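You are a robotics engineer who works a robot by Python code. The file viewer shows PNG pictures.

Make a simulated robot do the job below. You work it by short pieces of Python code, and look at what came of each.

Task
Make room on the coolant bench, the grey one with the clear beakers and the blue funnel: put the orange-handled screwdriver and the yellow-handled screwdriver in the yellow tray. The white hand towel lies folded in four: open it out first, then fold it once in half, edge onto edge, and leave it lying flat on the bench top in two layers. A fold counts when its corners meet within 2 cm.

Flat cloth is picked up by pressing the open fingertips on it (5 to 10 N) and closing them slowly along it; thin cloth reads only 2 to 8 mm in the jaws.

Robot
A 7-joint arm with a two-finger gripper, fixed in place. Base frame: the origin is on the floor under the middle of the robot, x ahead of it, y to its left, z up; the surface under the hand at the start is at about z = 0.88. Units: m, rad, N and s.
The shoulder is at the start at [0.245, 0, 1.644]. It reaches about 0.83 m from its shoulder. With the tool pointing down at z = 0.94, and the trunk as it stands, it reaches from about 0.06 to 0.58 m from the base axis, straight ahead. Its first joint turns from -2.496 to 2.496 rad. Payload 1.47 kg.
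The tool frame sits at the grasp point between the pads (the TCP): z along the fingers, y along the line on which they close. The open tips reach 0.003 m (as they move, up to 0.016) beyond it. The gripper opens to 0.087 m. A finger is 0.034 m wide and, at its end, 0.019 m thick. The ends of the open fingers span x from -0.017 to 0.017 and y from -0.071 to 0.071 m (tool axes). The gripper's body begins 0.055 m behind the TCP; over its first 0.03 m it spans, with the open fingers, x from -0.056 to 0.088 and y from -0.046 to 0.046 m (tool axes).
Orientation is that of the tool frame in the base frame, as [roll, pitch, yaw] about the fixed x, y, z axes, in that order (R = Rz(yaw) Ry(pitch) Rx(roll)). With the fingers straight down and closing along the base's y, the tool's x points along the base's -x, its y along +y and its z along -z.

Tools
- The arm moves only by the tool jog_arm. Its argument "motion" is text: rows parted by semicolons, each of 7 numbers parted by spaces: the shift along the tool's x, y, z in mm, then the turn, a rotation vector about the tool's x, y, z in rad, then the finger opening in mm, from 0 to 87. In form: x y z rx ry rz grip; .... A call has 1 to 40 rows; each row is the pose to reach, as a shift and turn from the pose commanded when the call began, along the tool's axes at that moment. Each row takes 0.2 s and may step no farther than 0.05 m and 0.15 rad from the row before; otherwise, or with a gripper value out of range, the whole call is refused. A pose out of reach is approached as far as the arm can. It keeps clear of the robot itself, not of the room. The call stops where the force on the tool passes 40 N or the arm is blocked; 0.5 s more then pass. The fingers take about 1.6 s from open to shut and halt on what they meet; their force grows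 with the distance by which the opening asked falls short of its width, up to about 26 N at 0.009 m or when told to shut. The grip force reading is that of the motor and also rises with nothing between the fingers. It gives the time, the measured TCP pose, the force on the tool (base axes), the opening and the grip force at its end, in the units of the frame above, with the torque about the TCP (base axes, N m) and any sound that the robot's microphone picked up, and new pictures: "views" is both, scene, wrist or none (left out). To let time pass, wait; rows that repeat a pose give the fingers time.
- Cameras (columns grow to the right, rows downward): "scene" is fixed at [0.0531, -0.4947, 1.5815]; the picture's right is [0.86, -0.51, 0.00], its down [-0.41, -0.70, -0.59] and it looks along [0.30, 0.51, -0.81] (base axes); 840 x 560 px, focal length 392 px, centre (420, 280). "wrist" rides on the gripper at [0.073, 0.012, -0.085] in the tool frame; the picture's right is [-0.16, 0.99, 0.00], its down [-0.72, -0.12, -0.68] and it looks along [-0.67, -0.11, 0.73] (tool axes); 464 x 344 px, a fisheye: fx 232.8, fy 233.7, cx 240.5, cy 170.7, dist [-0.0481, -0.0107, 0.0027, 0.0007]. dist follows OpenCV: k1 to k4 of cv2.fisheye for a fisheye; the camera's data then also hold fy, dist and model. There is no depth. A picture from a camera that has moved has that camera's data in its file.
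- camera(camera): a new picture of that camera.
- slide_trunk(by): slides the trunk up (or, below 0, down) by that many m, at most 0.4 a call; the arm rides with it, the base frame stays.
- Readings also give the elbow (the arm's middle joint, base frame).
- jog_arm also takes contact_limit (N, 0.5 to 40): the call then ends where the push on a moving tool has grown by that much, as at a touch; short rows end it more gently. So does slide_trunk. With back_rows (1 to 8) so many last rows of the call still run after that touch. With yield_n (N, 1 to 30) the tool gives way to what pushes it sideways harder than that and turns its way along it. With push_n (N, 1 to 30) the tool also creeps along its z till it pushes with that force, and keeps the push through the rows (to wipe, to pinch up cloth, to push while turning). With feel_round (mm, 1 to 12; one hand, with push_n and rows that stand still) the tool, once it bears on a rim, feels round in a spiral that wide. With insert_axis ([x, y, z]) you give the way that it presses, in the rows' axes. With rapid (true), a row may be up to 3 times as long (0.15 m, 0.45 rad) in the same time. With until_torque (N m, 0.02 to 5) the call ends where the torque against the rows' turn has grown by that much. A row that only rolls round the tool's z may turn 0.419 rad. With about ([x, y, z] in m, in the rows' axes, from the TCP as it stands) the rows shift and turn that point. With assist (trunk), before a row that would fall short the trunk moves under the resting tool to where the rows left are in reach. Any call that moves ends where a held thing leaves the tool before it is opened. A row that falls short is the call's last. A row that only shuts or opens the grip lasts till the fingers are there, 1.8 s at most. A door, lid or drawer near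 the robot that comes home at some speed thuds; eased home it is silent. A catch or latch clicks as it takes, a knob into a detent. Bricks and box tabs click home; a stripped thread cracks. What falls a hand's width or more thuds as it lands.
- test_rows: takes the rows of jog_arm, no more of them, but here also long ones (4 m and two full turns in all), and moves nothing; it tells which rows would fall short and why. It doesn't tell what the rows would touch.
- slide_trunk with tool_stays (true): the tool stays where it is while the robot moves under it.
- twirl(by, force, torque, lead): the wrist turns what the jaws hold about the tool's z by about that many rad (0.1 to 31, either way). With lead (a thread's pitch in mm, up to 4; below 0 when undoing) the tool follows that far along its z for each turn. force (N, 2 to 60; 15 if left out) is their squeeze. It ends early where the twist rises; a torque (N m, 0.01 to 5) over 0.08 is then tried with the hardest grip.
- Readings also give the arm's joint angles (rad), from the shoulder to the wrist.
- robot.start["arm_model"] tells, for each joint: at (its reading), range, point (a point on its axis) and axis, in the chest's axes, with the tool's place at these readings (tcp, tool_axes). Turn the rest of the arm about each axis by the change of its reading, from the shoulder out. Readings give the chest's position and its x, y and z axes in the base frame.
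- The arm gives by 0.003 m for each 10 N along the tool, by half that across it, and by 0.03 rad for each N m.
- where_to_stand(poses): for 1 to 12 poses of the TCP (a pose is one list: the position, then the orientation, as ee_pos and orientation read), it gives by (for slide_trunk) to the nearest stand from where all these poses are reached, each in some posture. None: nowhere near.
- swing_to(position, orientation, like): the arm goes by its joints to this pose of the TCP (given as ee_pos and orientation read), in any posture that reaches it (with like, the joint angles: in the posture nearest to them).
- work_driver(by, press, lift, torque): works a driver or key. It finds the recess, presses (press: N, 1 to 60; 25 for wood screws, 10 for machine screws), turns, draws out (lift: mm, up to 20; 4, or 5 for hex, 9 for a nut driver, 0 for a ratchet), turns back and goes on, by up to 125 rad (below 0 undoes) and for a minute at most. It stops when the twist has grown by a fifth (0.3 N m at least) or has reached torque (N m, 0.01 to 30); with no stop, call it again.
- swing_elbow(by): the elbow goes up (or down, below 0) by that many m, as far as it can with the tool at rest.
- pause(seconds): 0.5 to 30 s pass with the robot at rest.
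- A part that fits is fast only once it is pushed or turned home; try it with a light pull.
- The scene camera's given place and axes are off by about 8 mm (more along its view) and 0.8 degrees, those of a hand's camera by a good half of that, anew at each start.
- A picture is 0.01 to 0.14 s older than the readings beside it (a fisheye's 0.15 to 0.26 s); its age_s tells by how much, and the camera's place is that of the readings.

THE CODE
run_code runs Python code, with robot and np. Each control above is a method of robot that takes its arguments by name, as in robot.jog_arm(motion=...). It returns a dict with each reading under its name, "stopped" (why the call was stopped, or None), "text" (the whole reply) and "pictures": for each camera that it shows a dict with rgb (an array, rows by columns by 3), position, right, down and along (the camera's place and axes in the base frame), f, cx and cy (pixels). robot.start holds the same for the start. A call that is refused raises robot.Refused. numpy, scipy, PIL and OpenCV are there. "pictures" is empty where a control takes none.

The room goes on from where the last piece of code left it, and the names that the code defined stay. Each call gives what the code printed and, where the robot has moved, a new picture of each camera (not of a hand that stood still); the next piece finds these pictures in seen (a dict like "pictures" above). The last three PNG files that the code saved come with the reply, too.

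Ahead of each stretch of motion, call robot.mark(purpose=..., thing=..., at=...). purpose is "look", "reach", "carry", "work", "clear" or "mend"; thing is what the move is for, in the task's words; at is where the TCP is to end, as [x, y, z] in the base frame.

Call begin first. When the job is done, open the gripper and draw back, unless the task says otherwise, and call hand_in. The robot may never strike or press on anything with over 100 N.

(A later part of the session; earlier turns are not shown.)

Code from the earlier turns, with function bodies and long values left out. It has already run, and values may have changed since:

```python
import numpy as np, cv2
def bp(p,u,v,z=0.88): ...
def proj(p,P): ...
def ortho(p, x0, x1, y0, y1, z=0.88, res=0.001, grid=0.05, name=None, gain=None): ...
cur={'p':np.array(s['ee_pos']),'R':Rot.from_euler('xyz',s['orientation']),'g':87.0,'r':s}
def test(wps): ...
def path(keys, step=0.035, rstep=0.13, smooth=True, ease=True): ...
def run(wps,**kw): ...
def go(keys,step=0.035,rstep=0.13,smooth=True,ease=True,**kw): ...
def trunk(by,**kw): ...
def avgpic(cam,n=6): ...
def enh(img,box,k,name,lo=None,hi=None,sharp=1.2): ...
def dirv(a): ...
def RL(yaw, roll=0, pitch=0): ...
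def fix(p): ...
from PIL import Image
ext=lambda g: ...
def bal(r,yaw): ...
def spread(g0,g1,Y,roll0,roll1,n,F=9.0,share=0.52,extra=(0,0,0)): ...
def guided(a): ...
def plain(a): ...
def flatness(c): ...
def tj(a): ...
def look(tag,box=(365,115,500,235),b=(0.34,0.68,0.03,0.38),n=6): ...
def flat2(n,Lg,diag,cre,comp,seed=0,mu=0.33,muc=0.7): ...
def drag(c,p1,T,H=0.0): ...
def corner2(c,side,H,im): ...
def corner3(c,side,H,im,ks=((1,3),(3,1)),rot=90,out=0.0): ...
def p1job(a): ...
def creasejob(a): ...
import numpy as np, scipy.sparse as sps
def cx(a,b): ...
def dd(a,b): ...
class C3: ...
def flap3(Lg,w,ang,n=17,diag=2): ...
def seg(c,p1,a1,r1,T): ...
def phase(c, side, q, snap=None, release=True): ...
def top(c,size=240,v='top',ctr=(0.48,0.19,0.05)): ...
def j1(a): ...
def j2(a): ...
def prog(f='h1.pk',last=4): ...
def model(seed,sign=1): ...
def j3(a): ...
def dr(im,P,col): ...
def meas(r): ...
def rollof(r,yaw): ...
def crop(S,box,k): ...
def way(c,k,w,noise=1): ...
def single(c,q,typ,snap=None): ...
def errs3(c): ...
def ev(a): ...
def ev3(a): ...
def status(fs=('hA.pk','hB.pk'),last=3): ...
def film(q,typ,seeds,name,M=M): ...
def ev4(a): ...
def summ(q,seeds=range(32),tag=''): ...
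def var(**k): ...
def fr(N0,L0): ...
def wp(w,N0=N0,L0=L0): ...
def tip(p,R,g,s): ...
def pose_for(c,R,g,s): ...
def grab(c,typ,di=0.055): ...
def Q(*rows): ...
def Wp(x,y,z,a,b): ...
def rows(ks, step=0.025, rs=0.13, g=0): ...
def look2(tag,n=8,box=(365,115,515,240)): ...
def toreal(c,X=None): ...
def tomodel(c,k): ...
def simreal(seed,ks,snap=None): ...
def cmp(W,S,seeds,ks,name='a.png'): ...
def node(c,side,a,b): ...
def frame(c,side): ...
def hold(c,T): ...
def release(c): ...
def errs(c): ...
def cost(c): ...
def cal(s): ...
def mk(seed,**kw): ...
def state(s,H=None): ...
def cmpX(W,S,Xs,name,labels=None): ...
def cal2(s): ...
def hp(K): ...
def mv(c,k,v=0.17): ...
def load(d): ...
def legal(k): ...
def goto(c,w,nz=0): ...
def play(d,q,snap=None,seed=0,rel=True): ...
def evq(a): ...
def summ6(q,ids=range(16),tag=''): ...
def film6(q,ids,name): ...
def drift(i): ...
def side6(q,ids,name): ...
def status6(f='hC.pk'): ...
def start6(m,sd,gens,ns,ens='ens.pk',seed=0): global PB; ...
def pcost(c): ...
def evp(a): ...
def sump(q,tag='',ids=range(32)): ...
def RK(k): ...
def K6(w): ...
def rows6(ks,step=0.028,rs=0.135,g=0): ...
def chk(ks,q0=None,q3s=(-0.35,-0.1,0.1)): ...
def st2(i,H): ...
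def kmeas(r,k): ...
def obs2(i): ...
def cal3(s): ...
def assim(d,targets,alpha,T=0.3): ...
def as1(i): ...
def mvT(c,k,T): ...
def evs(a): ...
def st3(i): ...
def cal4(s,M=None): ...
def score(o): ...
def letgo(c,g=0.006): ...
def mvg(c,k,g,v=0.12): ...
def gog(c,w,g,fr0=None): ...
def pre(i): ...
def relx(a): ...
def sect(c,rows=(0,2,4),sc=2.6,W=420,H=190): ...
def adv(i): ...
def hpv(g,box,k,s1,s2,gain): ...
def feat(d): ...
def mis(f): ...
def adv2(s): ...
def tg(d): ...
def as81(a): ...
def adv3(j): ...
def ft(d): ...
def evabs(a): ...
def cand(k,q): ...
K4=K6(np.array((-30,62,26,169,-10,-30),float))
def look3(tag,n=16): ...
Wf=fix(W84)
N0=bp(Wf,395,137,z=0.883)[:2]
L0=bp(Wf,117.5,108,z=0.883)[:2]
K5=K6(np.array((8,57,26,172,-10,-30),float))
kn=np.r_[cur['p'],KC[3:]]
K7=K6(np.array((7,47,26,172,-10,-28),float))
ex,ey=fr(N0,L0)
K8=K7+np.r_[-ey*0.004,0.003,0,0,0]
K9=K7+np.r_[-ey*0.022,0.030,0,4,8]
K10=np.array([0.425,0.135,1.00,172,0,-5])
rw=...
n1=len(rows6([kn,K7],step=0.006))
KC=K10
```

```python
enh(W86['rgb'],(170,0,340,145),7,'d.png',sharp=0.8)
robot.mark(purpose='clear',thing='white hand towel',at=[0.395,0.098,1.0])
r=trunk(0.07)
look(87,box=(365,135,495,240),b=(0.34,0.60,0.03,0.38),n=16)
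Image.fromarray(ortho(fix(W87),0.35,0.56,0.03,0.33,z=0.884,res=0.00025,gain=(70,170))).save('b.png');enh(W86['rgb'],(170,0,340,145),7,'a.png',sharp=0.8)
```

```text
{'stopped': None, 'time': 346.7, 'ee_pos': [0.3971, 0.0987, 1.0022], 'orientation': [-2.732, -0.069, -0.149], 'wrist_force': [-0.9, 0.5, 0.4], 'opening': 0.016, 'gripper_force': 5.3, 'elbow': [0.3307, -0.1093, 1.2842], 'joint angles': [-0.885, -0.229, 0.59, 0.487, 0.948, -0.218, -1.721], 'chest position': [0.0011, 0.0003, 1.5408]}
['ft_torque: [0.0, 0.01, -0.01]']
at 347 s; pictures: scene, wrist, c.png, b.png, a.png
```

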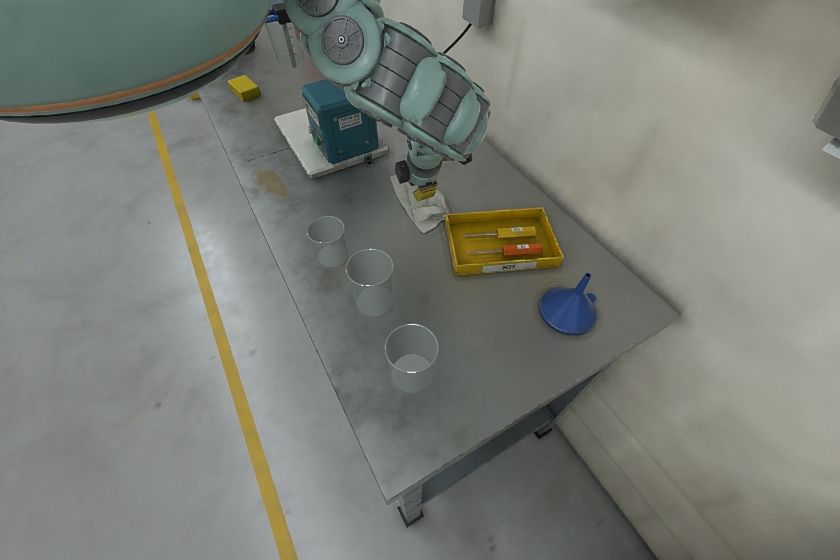

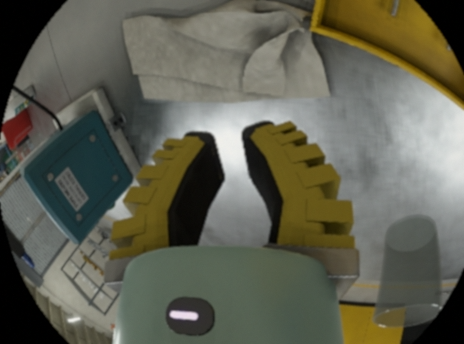

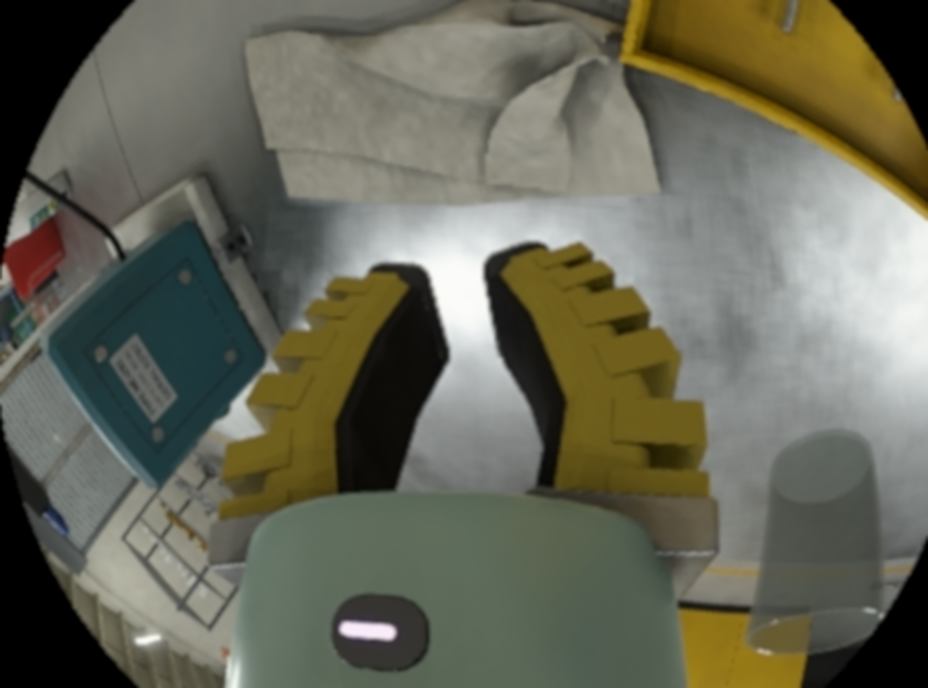

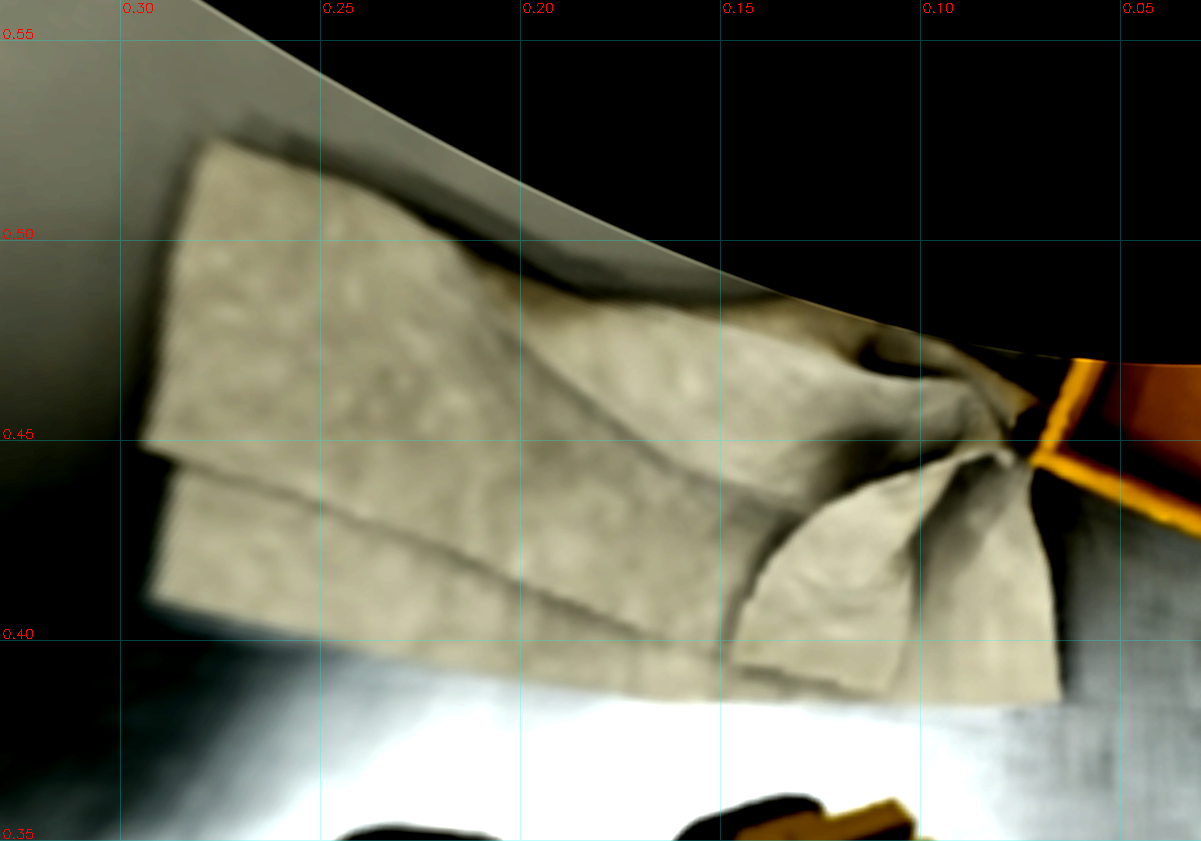

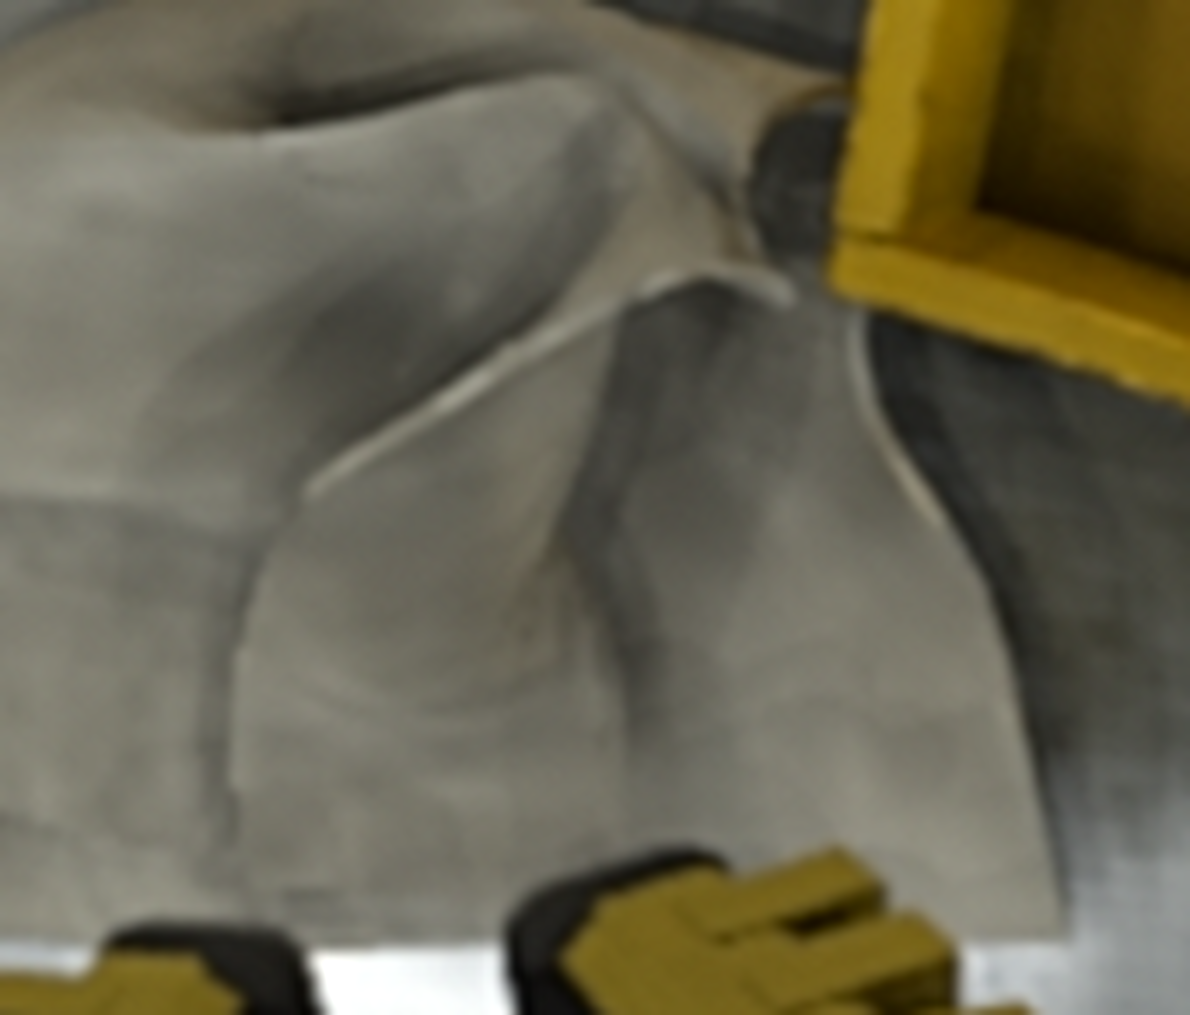

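```python
enh(W87['rgb'],(110,0,340,115),6,'a.png',sharp=0.8)
enh(W86['rgb'],(65,0,295,145),6,'b.png',sharp=0.8)
S=avgpic('scene',24);S87=S;enh(S['rgb'],(380,160,460,240),13,'c.png',lo=70,hi=220,sharp=0.8)
```

```text
at 347 s; pictures: a.png, b.png, c.png
```

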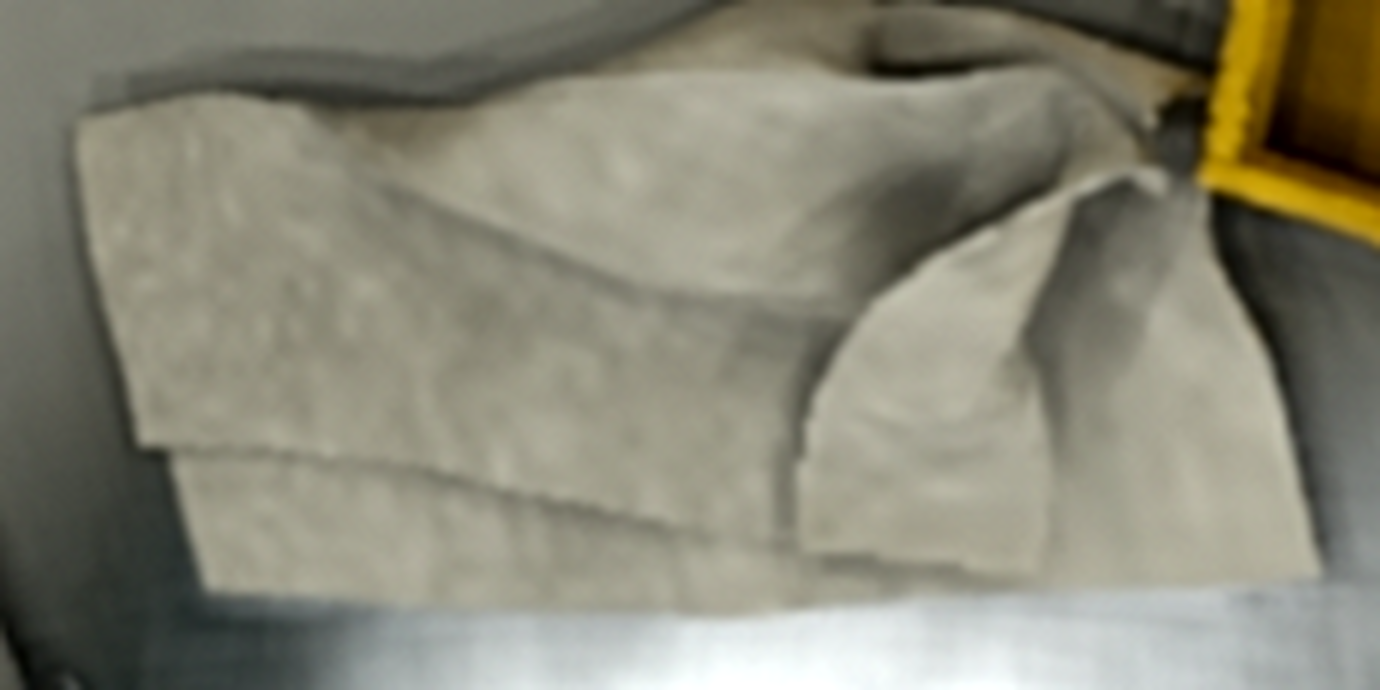

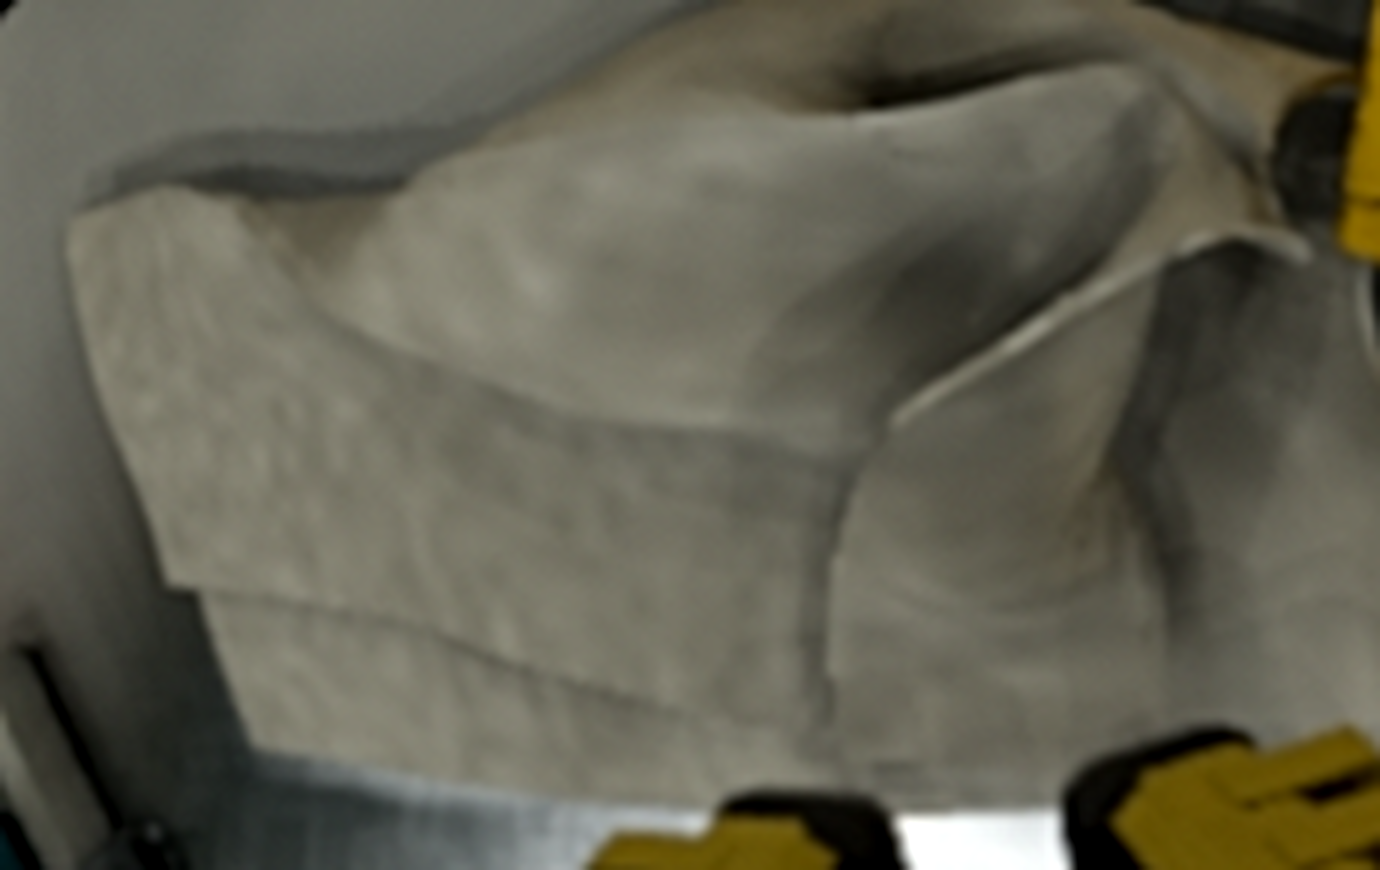

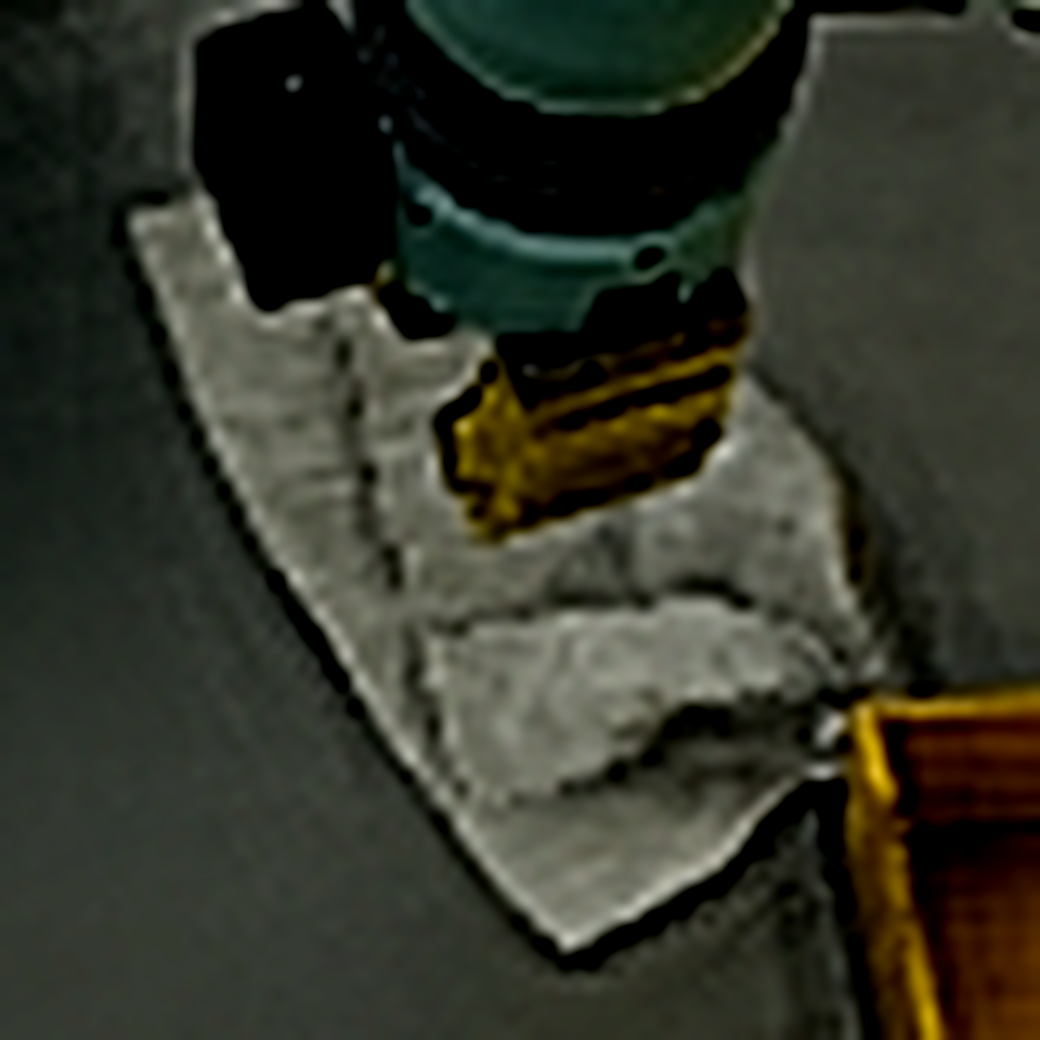

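```python
Y=172;g0=14
pA=np.array([0.4045,0.1445,0.905])
keys=[(pA+[0,-0.004,0.03],RL(Y,1.0,0),g0),(pA+[0,0,0.006],RL(Y,1.0,0),g0)]
rw=path(keys);print(len(rw),test(rw+[(pA+[0,0,-0.008],RL(Y,1,0),g0),(pA+[0,-0.02,-0.009],RL(Y,1,0),50)]))
def wts(poses):
    return robot.where_to_stand(poses=[list(map(float,p))+list(map(float,R.as_euler('xyz'))) for p,R in poses])['text']
print(wts([(pA+[0,0,-0.008],RL(Y)),(pA+[0,-0.02,-0.008],RL(Y))]))
for y in (82,262):
    print(y,wts([([0.49,0.27,0.895],RL(y)),([0.46,0.29,0.895],RL(y))]))
Wf=fix(W87)
im=cv2.resize(W87['rgb'],None,fx=3,fy=3,interpolation=cv2.INTER_CUBIC)
for g,p in ((14,pA),(50,pA+dirv(262)*0.0187)):
    for s in (-1,1):
        c=tip(p,RL(Y),g,s);c[2]=0.885
        a,b=[(proj(Wf,c+dirv(Y)*t)*3+1).astype(int) for t in (-0.017,0.017)];cv2.line(im,tuple(a),tuple(b),(255,0,0) if g==14 else (0,0,255),2)
Image.fromarray(im[:400,300:1100]).save('a.png')
```

```text
6 every row is in reach
by: -0.1
82 by: -0.2
262 by: -0.2
at 347 s; pictures: scene, wrist, a.png
```

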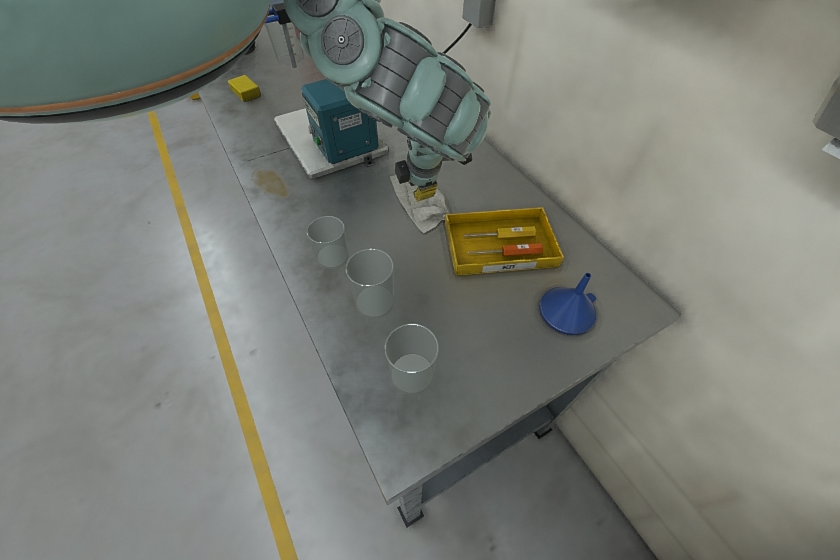

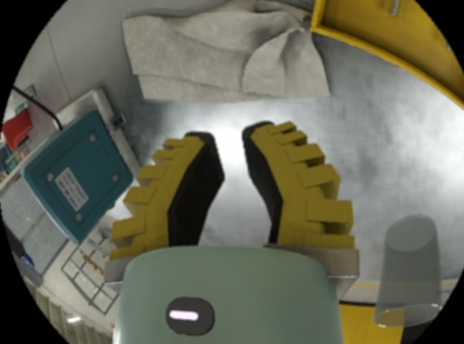

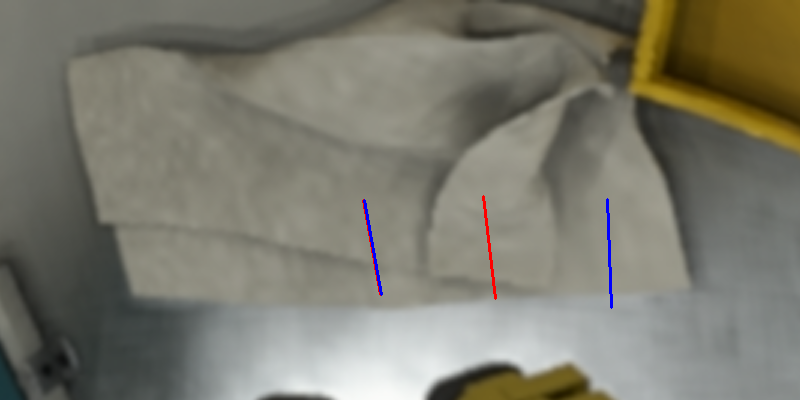

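```python
pA=np.array([0.408,0.1445,0.905])
robot.mark(purpose='reach',thing='white hand towel',at=[0.408,0.144,0.898])
r=go([(pA+[0,-0.004,0.03],RL(Y,1.0,0),g0),(pA+[0,0,0.006],RL(Y,1.0,0),g0)])
r=run([(pA+[0,0,-0.003],RL(Y,1,0),g0),(pA+[0,0,-0.011],RL(Y,1,0),g0)],contact_limit=4)
print(bal(r,Y),rollof(r,Y))
W=avgpic('wrist',6);enh(W['rgb'],(100,0,400,200),4,'a.png',sharp=0.6)
```

```text
{'stopped': None, 'time': 348.3, 'ee_pos': [0.407, 0.1462, 0.9094], 'orientation': [3.122, 0.003, -0.142], 'wrist_force': [-1.0, 0.2, 0.2], 'opening': 0.0157, 'gripper_force': 5.0, 'elbow': [0.35, 0.0266, 1.2114], 'joint angles': [-1.368, -0.03, 0.276, 0.286, 0.614, -0.382, -1.869], 'chest position': [0.0011, 0.0004, 1.5408]}
['ft_torque: [-0.06, 0.0, 0.01]', "joints allow a turn about the tool's z of: [5.76, -1.571]"]
{'stopped': "stopped in row 2: the force on the tool changed by as much as was asked; the commanded pose now lies on the row's line, as far along as the tool got", 'time': 349.7, 'ee_pos': [0.4063, 0.1439, 0.898], 'orientation': [3.121, 0.001, -0.144], 'wrist_force': [-0.1, 0.5, 2.9], 'opening': 0.0161, 'gripper_force': 4.9, 'elbow': [0.3499, 0.0336, 1.2054], 'joint angles': [-1.389, -0.021, 0.262, 0.262, 0.599, -0.361, -1.897], 'chest position': [0.0012, 0.0003, 1.5408]}
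['ft_torque: [-0.02, 0.04, 0.0]', "joints allow a turn about the tool's z of: [5.76, -1.222]", "stopped in row 2: the force on the tool changed by as much as was asked; the commanded pose now lies on the row's line, as far along as the tool got"]
(2.9, np.float64(0.008749063935597937)) (np.float64(1.1795269302317768), np.float64(0.06244305239680881))
at 350 s; pictures: scene, wrist, a.png
```

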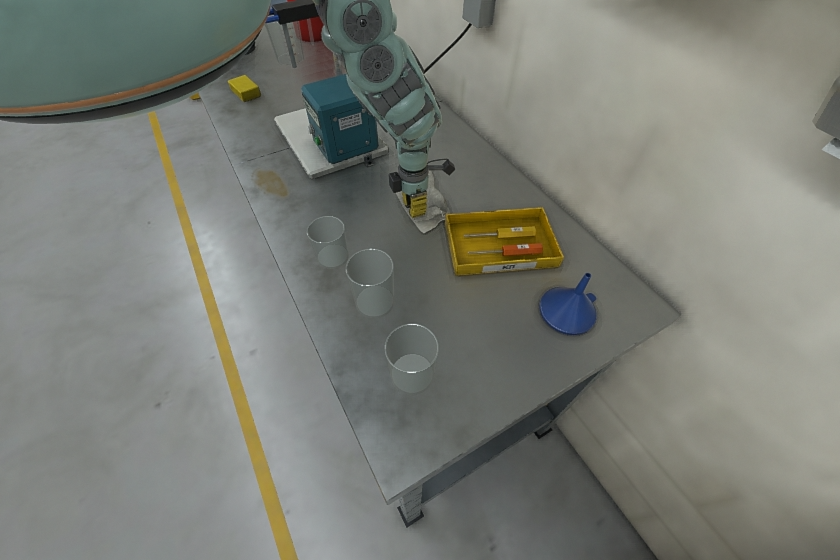

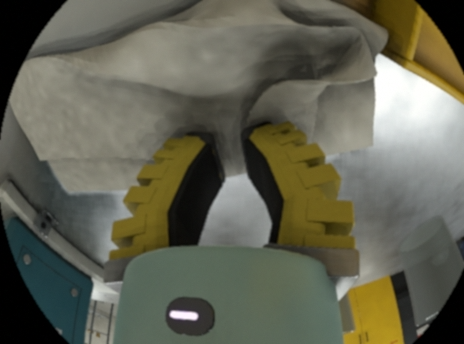

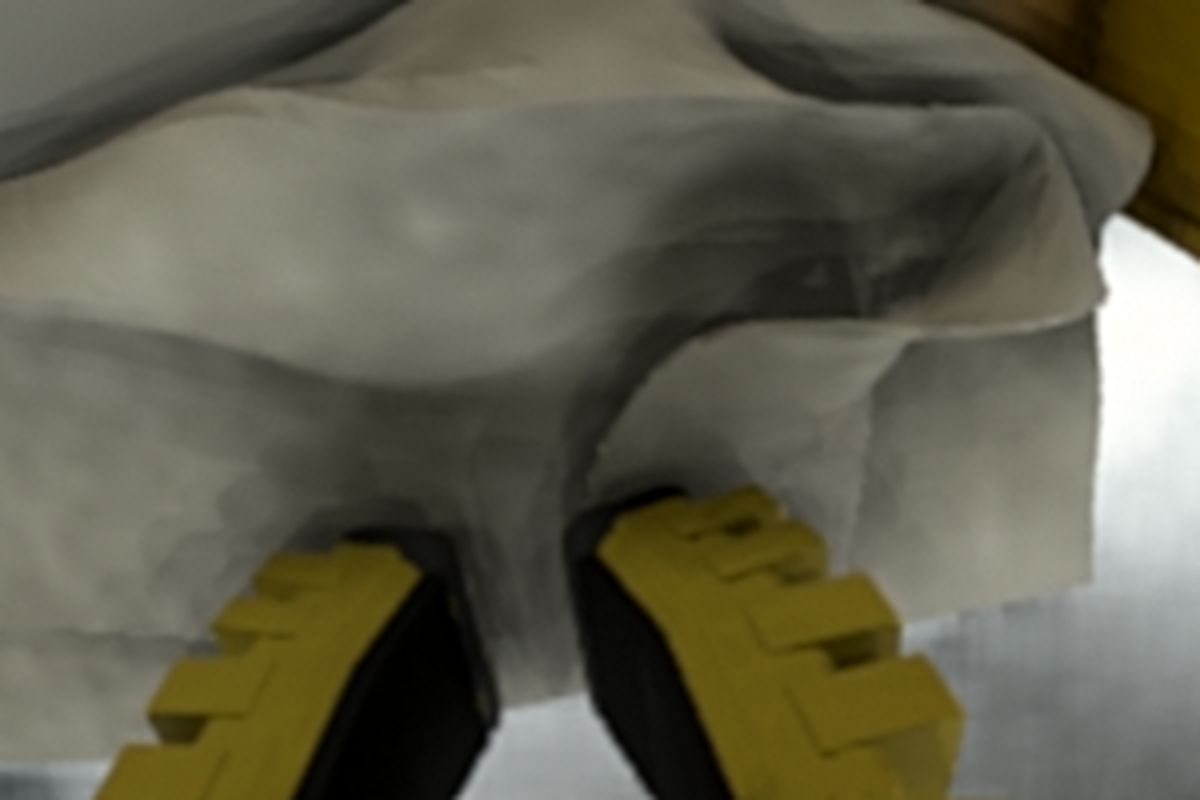

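```python
robot.mark(purpose='work',thing='white hand towel',at=[0.405,0.126,0.896])
cur['p']=np.array(cur['r']['ee_pos'])+[0.001,0,0]
r=run([(cur['p'],RL(Y,1.0,0),g0)]*5,push_n=9);print(bal(r,Y),rollof(r,Y))
F_,b_=bal(r,Y)
if abs(b_)<0.013:
    r=spread(g0,50,Y,1.0,0.7,9);print(bal(r,Y),rollof(r,Y))
W=avgpic('wrist',6);enh(W['rgb'],(100,0,400,200),4,'a.png',sharp=0.6)
```

```text
{'stopped': None, 'time': 350.9, 'ee_pos': [0.4074, 0.1454, 0.8967], 'orientation': [3.126, -0.006, -0.134], 'wrist_force': [-0.2, -0.4, 8.7], 'opening': 0.0161, 'gripper_force': 4.9, 'elbow': [0.346, 0.033, 1.2087], 'joint angles': [-1.393, -0.021, 0.26, 0.262, 0.593, -0.358, -1.901], 'chest position': [0.0013, 0.0003, 1.5408]}
['mean force: [-0.33, -1.11, 7.73]', 'ft_torque: [-0.11, -0.01, -0.01]', "joints allow a turn about the tool's z of: [5.585, -1.222]"]
(8.7, np.float64(0.012360661672640471)) (np.float64(0.8914089644119925), np.float64(-0.3487516879872908))
{'stopped': None, 'time': 353.4, 'ee_pos': [0.4056, 0.1303, 0.898], 'orientation': [3.137, -0.001, -0.14], 'wrist_force': [1.0, 2.8, 10.3], 'opening': 0.0511, 'gripper_force': 0.1, 'elbow': [0.3471, 0.0164, 1.2049], 'joint angles': [-1.363, -0.044, 0.265, 0.278, 0.616, -0.353, -1.899], 'chest position': [0.0015, 0.0005, 1.5408]}
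['ft_torque: [-0.1, -0.05, 0.03]', "joints allow a turn about the tool's z of: [6.283, -1.222]"]
(10.3, np.float64(0.008938655517102309)) (np.float64(0.2631601329496532), np.float64(-0.057196837332235406))
at 353 s; pictures: scene, wrist, a.png
```

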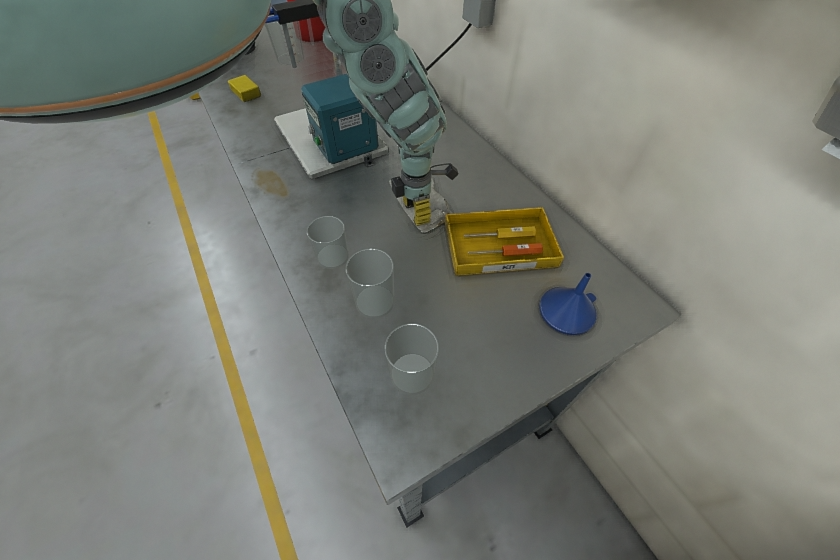

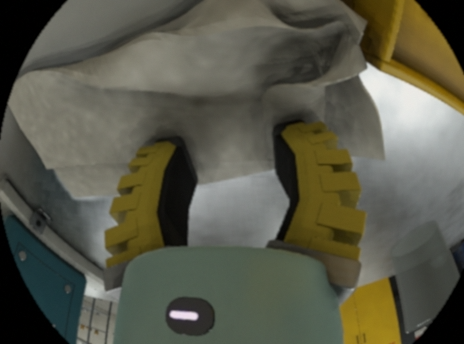

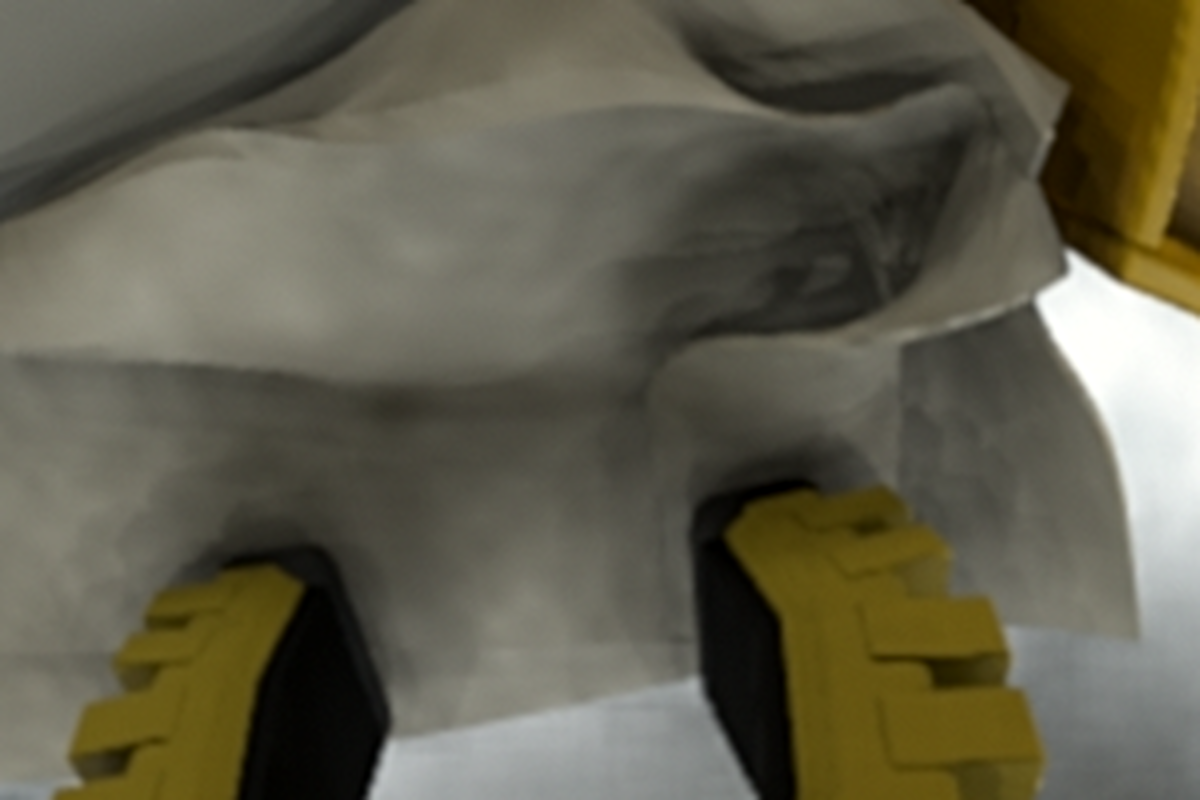

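```python
W88=avgpic('wrist',16);S88=avgpic('scene',16)
Image.fromarray(ortho(fix(W88),0.35,0.56,0.01,0.31,z=0.884,res=0.00025,gain=(50,150))).save('b.png')
enh(S88['rgb'],(380,160,460,245),12,'c.png',lo=70,hi=220,sharp=0.8)
enh(W88['rgb'],(230,0,430,190),6,'a.png',sharp=0.8)
```

```text
at 353 s; pictures: b.png, c.png, a.png
```

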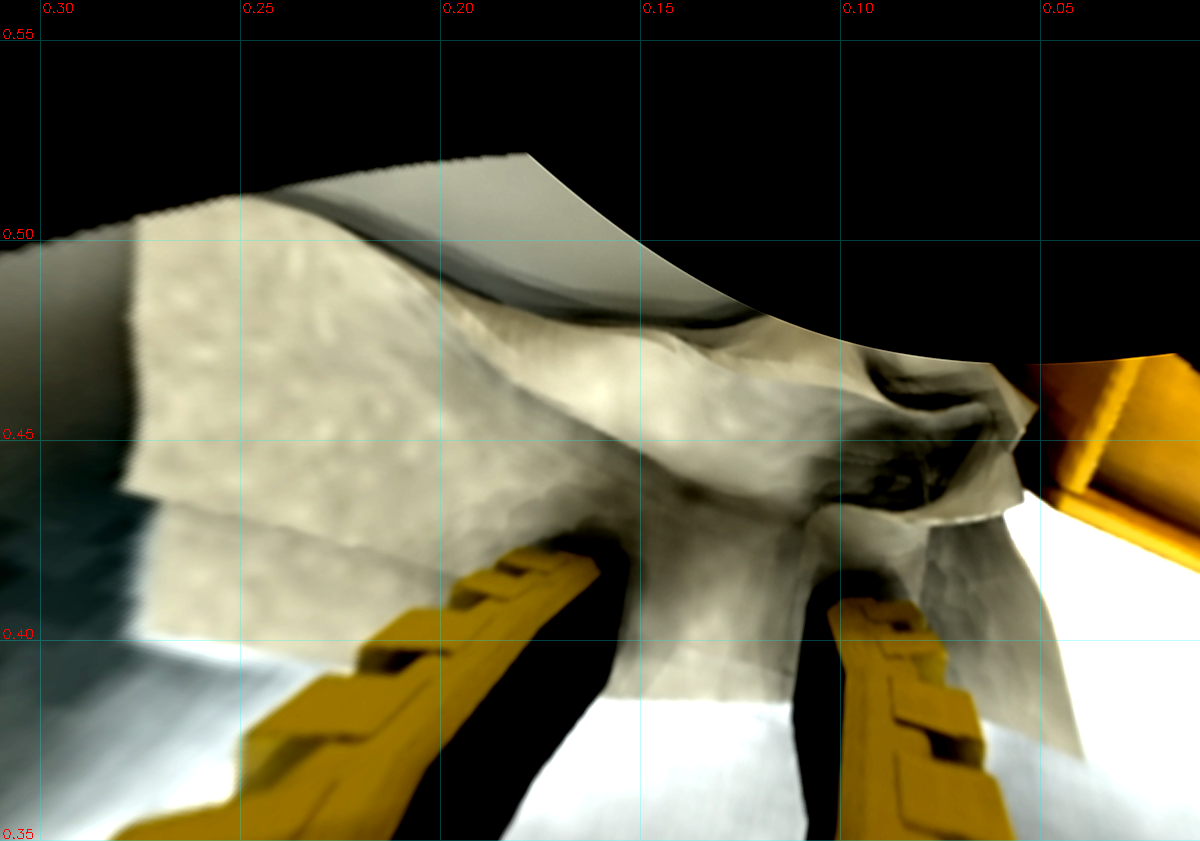

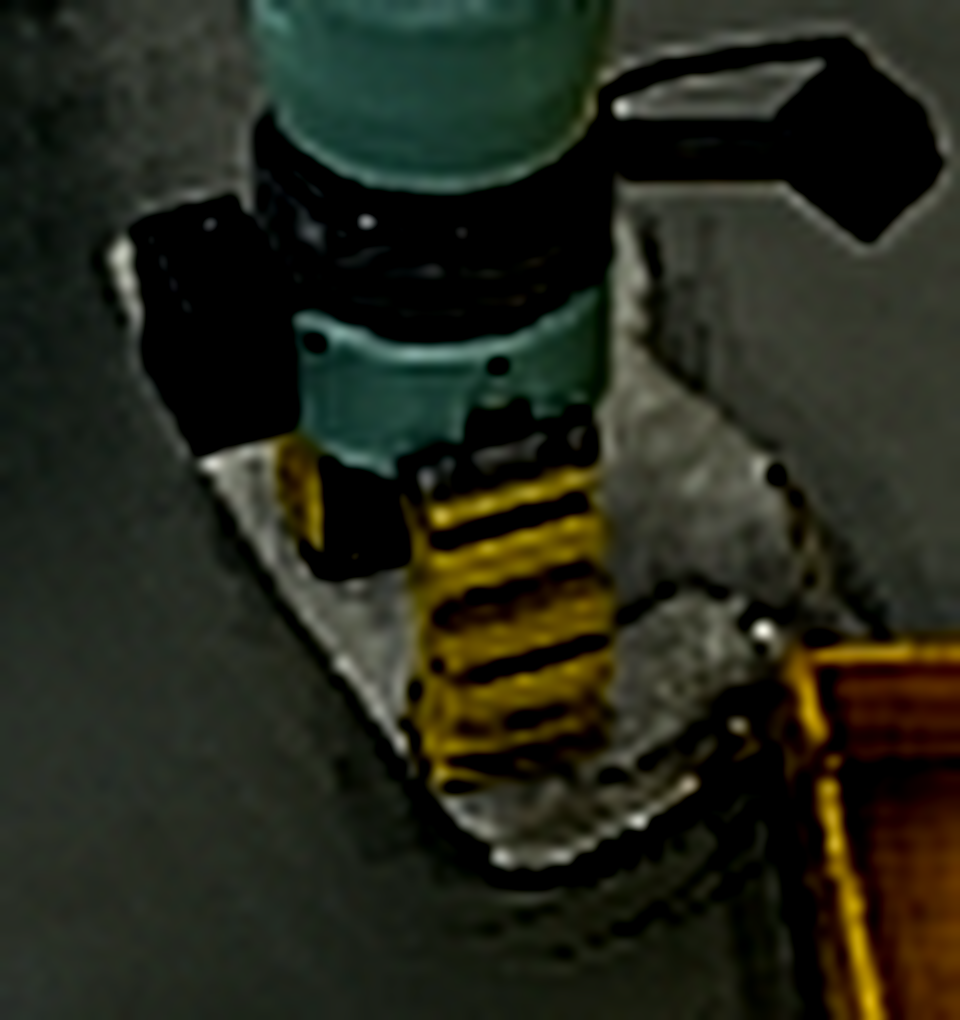

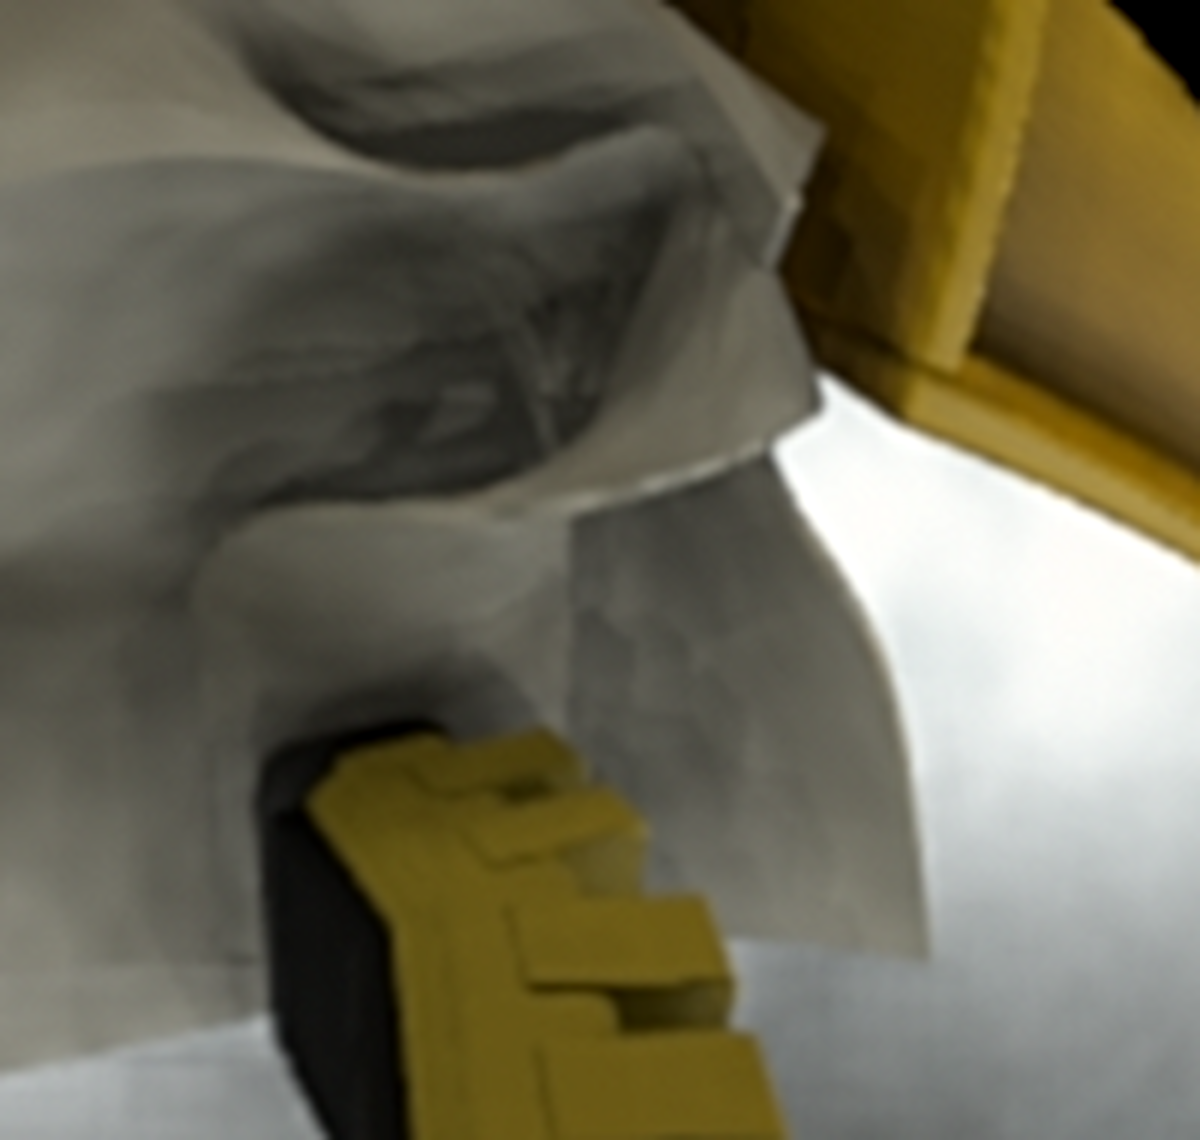

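```python
def bal2(r,yaw,g):
    F=np.array(r['wrist_force']);T=np.array(r['ft_torque'])-np.cross([0,0,-ext(g)],F)
    return round(F[2],1),round((T@dirv(yaw))/max(F[2],0.5)*1000,1),round(F@dirv(yaw+90),1),'half span',round((26.5+1.03*g)/2,1)
print(bal2(cur['r'],Y,50))
cur['p']=np.array(cur['r']['ee_pos'])+[0,-0.001,-0.001]
robot.mark(purpose='work',thing='white hand towel',at=[0.404,0.121,0.894])
r=run([(cur['p'],RL(Y,0.0,0),50)]*3,push_n=9);b=bal2(r,Y,50);print(b,rollof(r,Y))
if b[1]<3:
    r=spread(50,65,Y,0.0,0.0,4);print(bal2(r,Y,65),rollof(r,Y))
W89=avgpic('wrist',12)
Image.fromarray(ortho(fix(W89),0.35,0.53,0.01,0.31,z=0.884,res=0.00025,gain=(50,150))).save('b.png')
```

```text
(np.float64(10.3), np.float64(12.7), np.float64(-2.9), 'half span', 39.0)
{'stopped': None, 'time': 354.3, 'ee_pos': [0.4055, 0.13, 0.8983], 'orientation': [3.14, 0.003, -0.139], 'wrist_force': [0.6, 2.0, 8.4], 'opening': 0.0512, 'gripper_force': 1.2, 'elbow': [0.3449, 0.0151, 1.2054], 'joint angles': [-1.358, -0.044, 0.267, 0.278, 0.625, -0.353, -1.909], 'chest position': [0.0014, 0.0005, 1.5408]}
['mean force: [0.42, 2.06, 10.34]', 'ft_torque: [-0.14, 0.0, -0.01]', "joints allow a turn about the tool's z of: [6.283, -1.571]"]
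(np.float64(8.4), np.float64(19.8), np.float64(-2.1), 'half span', 39.0) (np.float64(0.09135993208264338), np.float64(0.17182967402256993))
at 354 s; pictures: scene, wrist, b.png
```

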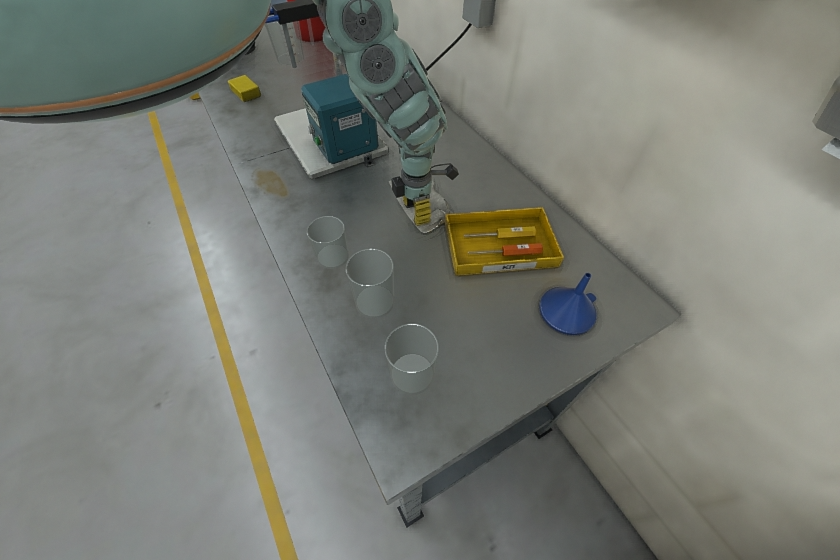

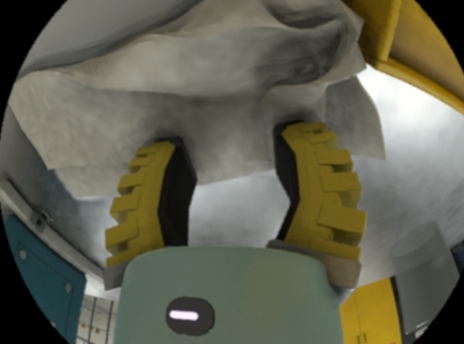

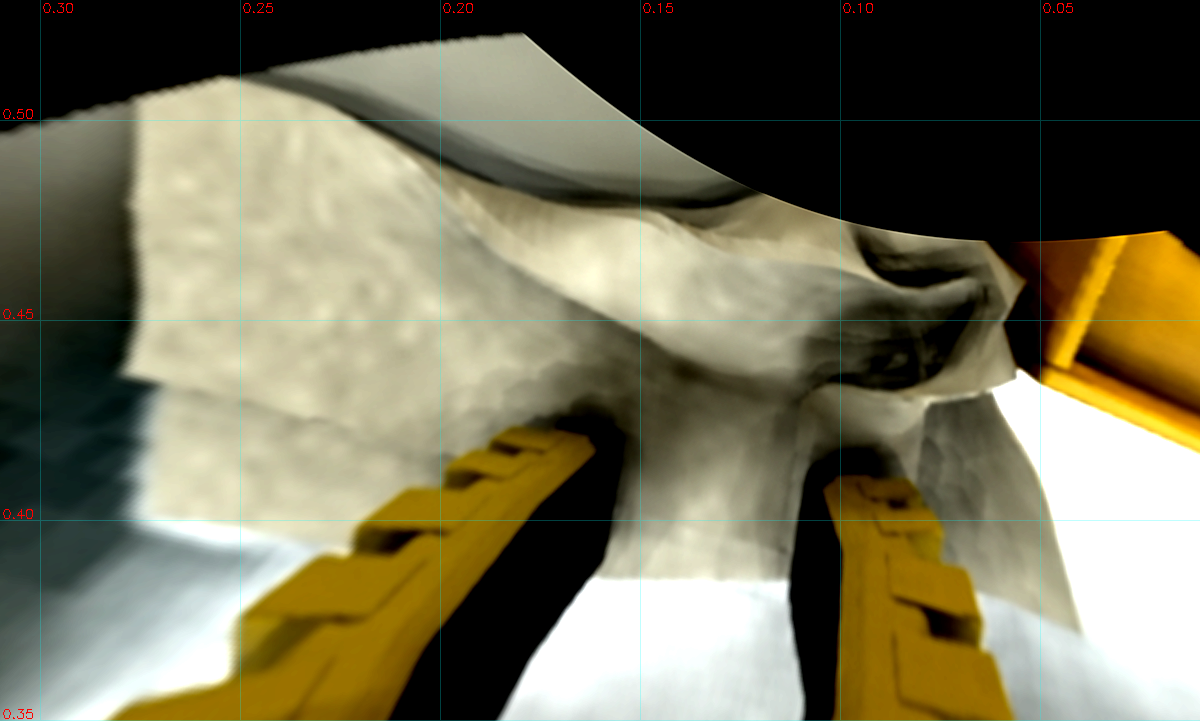

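```python
cur['p']=np.array(cur['r']['ee_pos'])+[0,-0.001,-0.0015]
r=run([(cur['p'],RL(Y,2.1,0),50)]*3,push_n=9);b=bal2(r,Y,50);print(b,rollof(r,Y))
if -16<b[1]<2:
    r=spread(50,65,Y,2.1,1.9,4);print(bal2(r,Y,65),rollof(r,Y))
W89=avgpic('wrist',12)
Image.fromarray(ortho(fix(W89),0.35,0.53,0.01,0.31,z=0.884,res=0.00025,gain=(50,150))).save('b.png')
```

```text
{'stopped': None, 'time': 355.1, 'ee_pos': [0.4056, 0.1304, 0.8984], 'orientation': [3.114, 0.002, -0.138], 'wrist_force': [-1.4, 0.8, 9.4], 'opening': 0.0512, 'gripper_force': 2.0, 'elbow': [0.3465, 0.0206, 1.2066], 'joint angles': [-1.368, -0.037, 0.265, 0.274, 0.609, -0.361, -1.901], 'chest position': [0.0013, 0.0004, 1.5408]}
['mean force: [-0.74, 0.66, 10.12]', 'ft_torque: [0.13, -0.05, 0.02]', "joints allow a turn about the tool's z of: [5.76, -1.222]"]
(np.float64(9.4), np.float64(-13.6), np.float64(-0.6), 'half span', 39.0) (np.float64(1.5809261974540167), np.float64(0.11197688848473218))
{'stopped': None, 'time': 356.9, 'ee_pos': [0.4043, 0.1219, 0.8953], 'orientation': [3.113, -0.007, -0.142], 'wrist_force': [-0.1, 1.1, 10.8], 'opening': 0.0656, 'gripper_force': 5.9, 'elbow': [0.3439, 0.013, 1.2037], 'joint angles': [-1.365, -0.047, 0.265, 0.279, 0.599, -0.358, -1.885], 'chest position': [0.0014, 0.0005, 1.5409]}
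['ft_torque: [0.45, -0.16, -0.02]', "joints allow a turn about the tool's z of: [5.76, -1.571]"]
(np.float64(10.8), np.float64(-42.3), np.float64(-1.1), 'half span', 46.7) (np.float64(1.6389621565888648), np.float64(-0.3970140316022775))
at 357 s; pictures: scene, wrist, b.png
```

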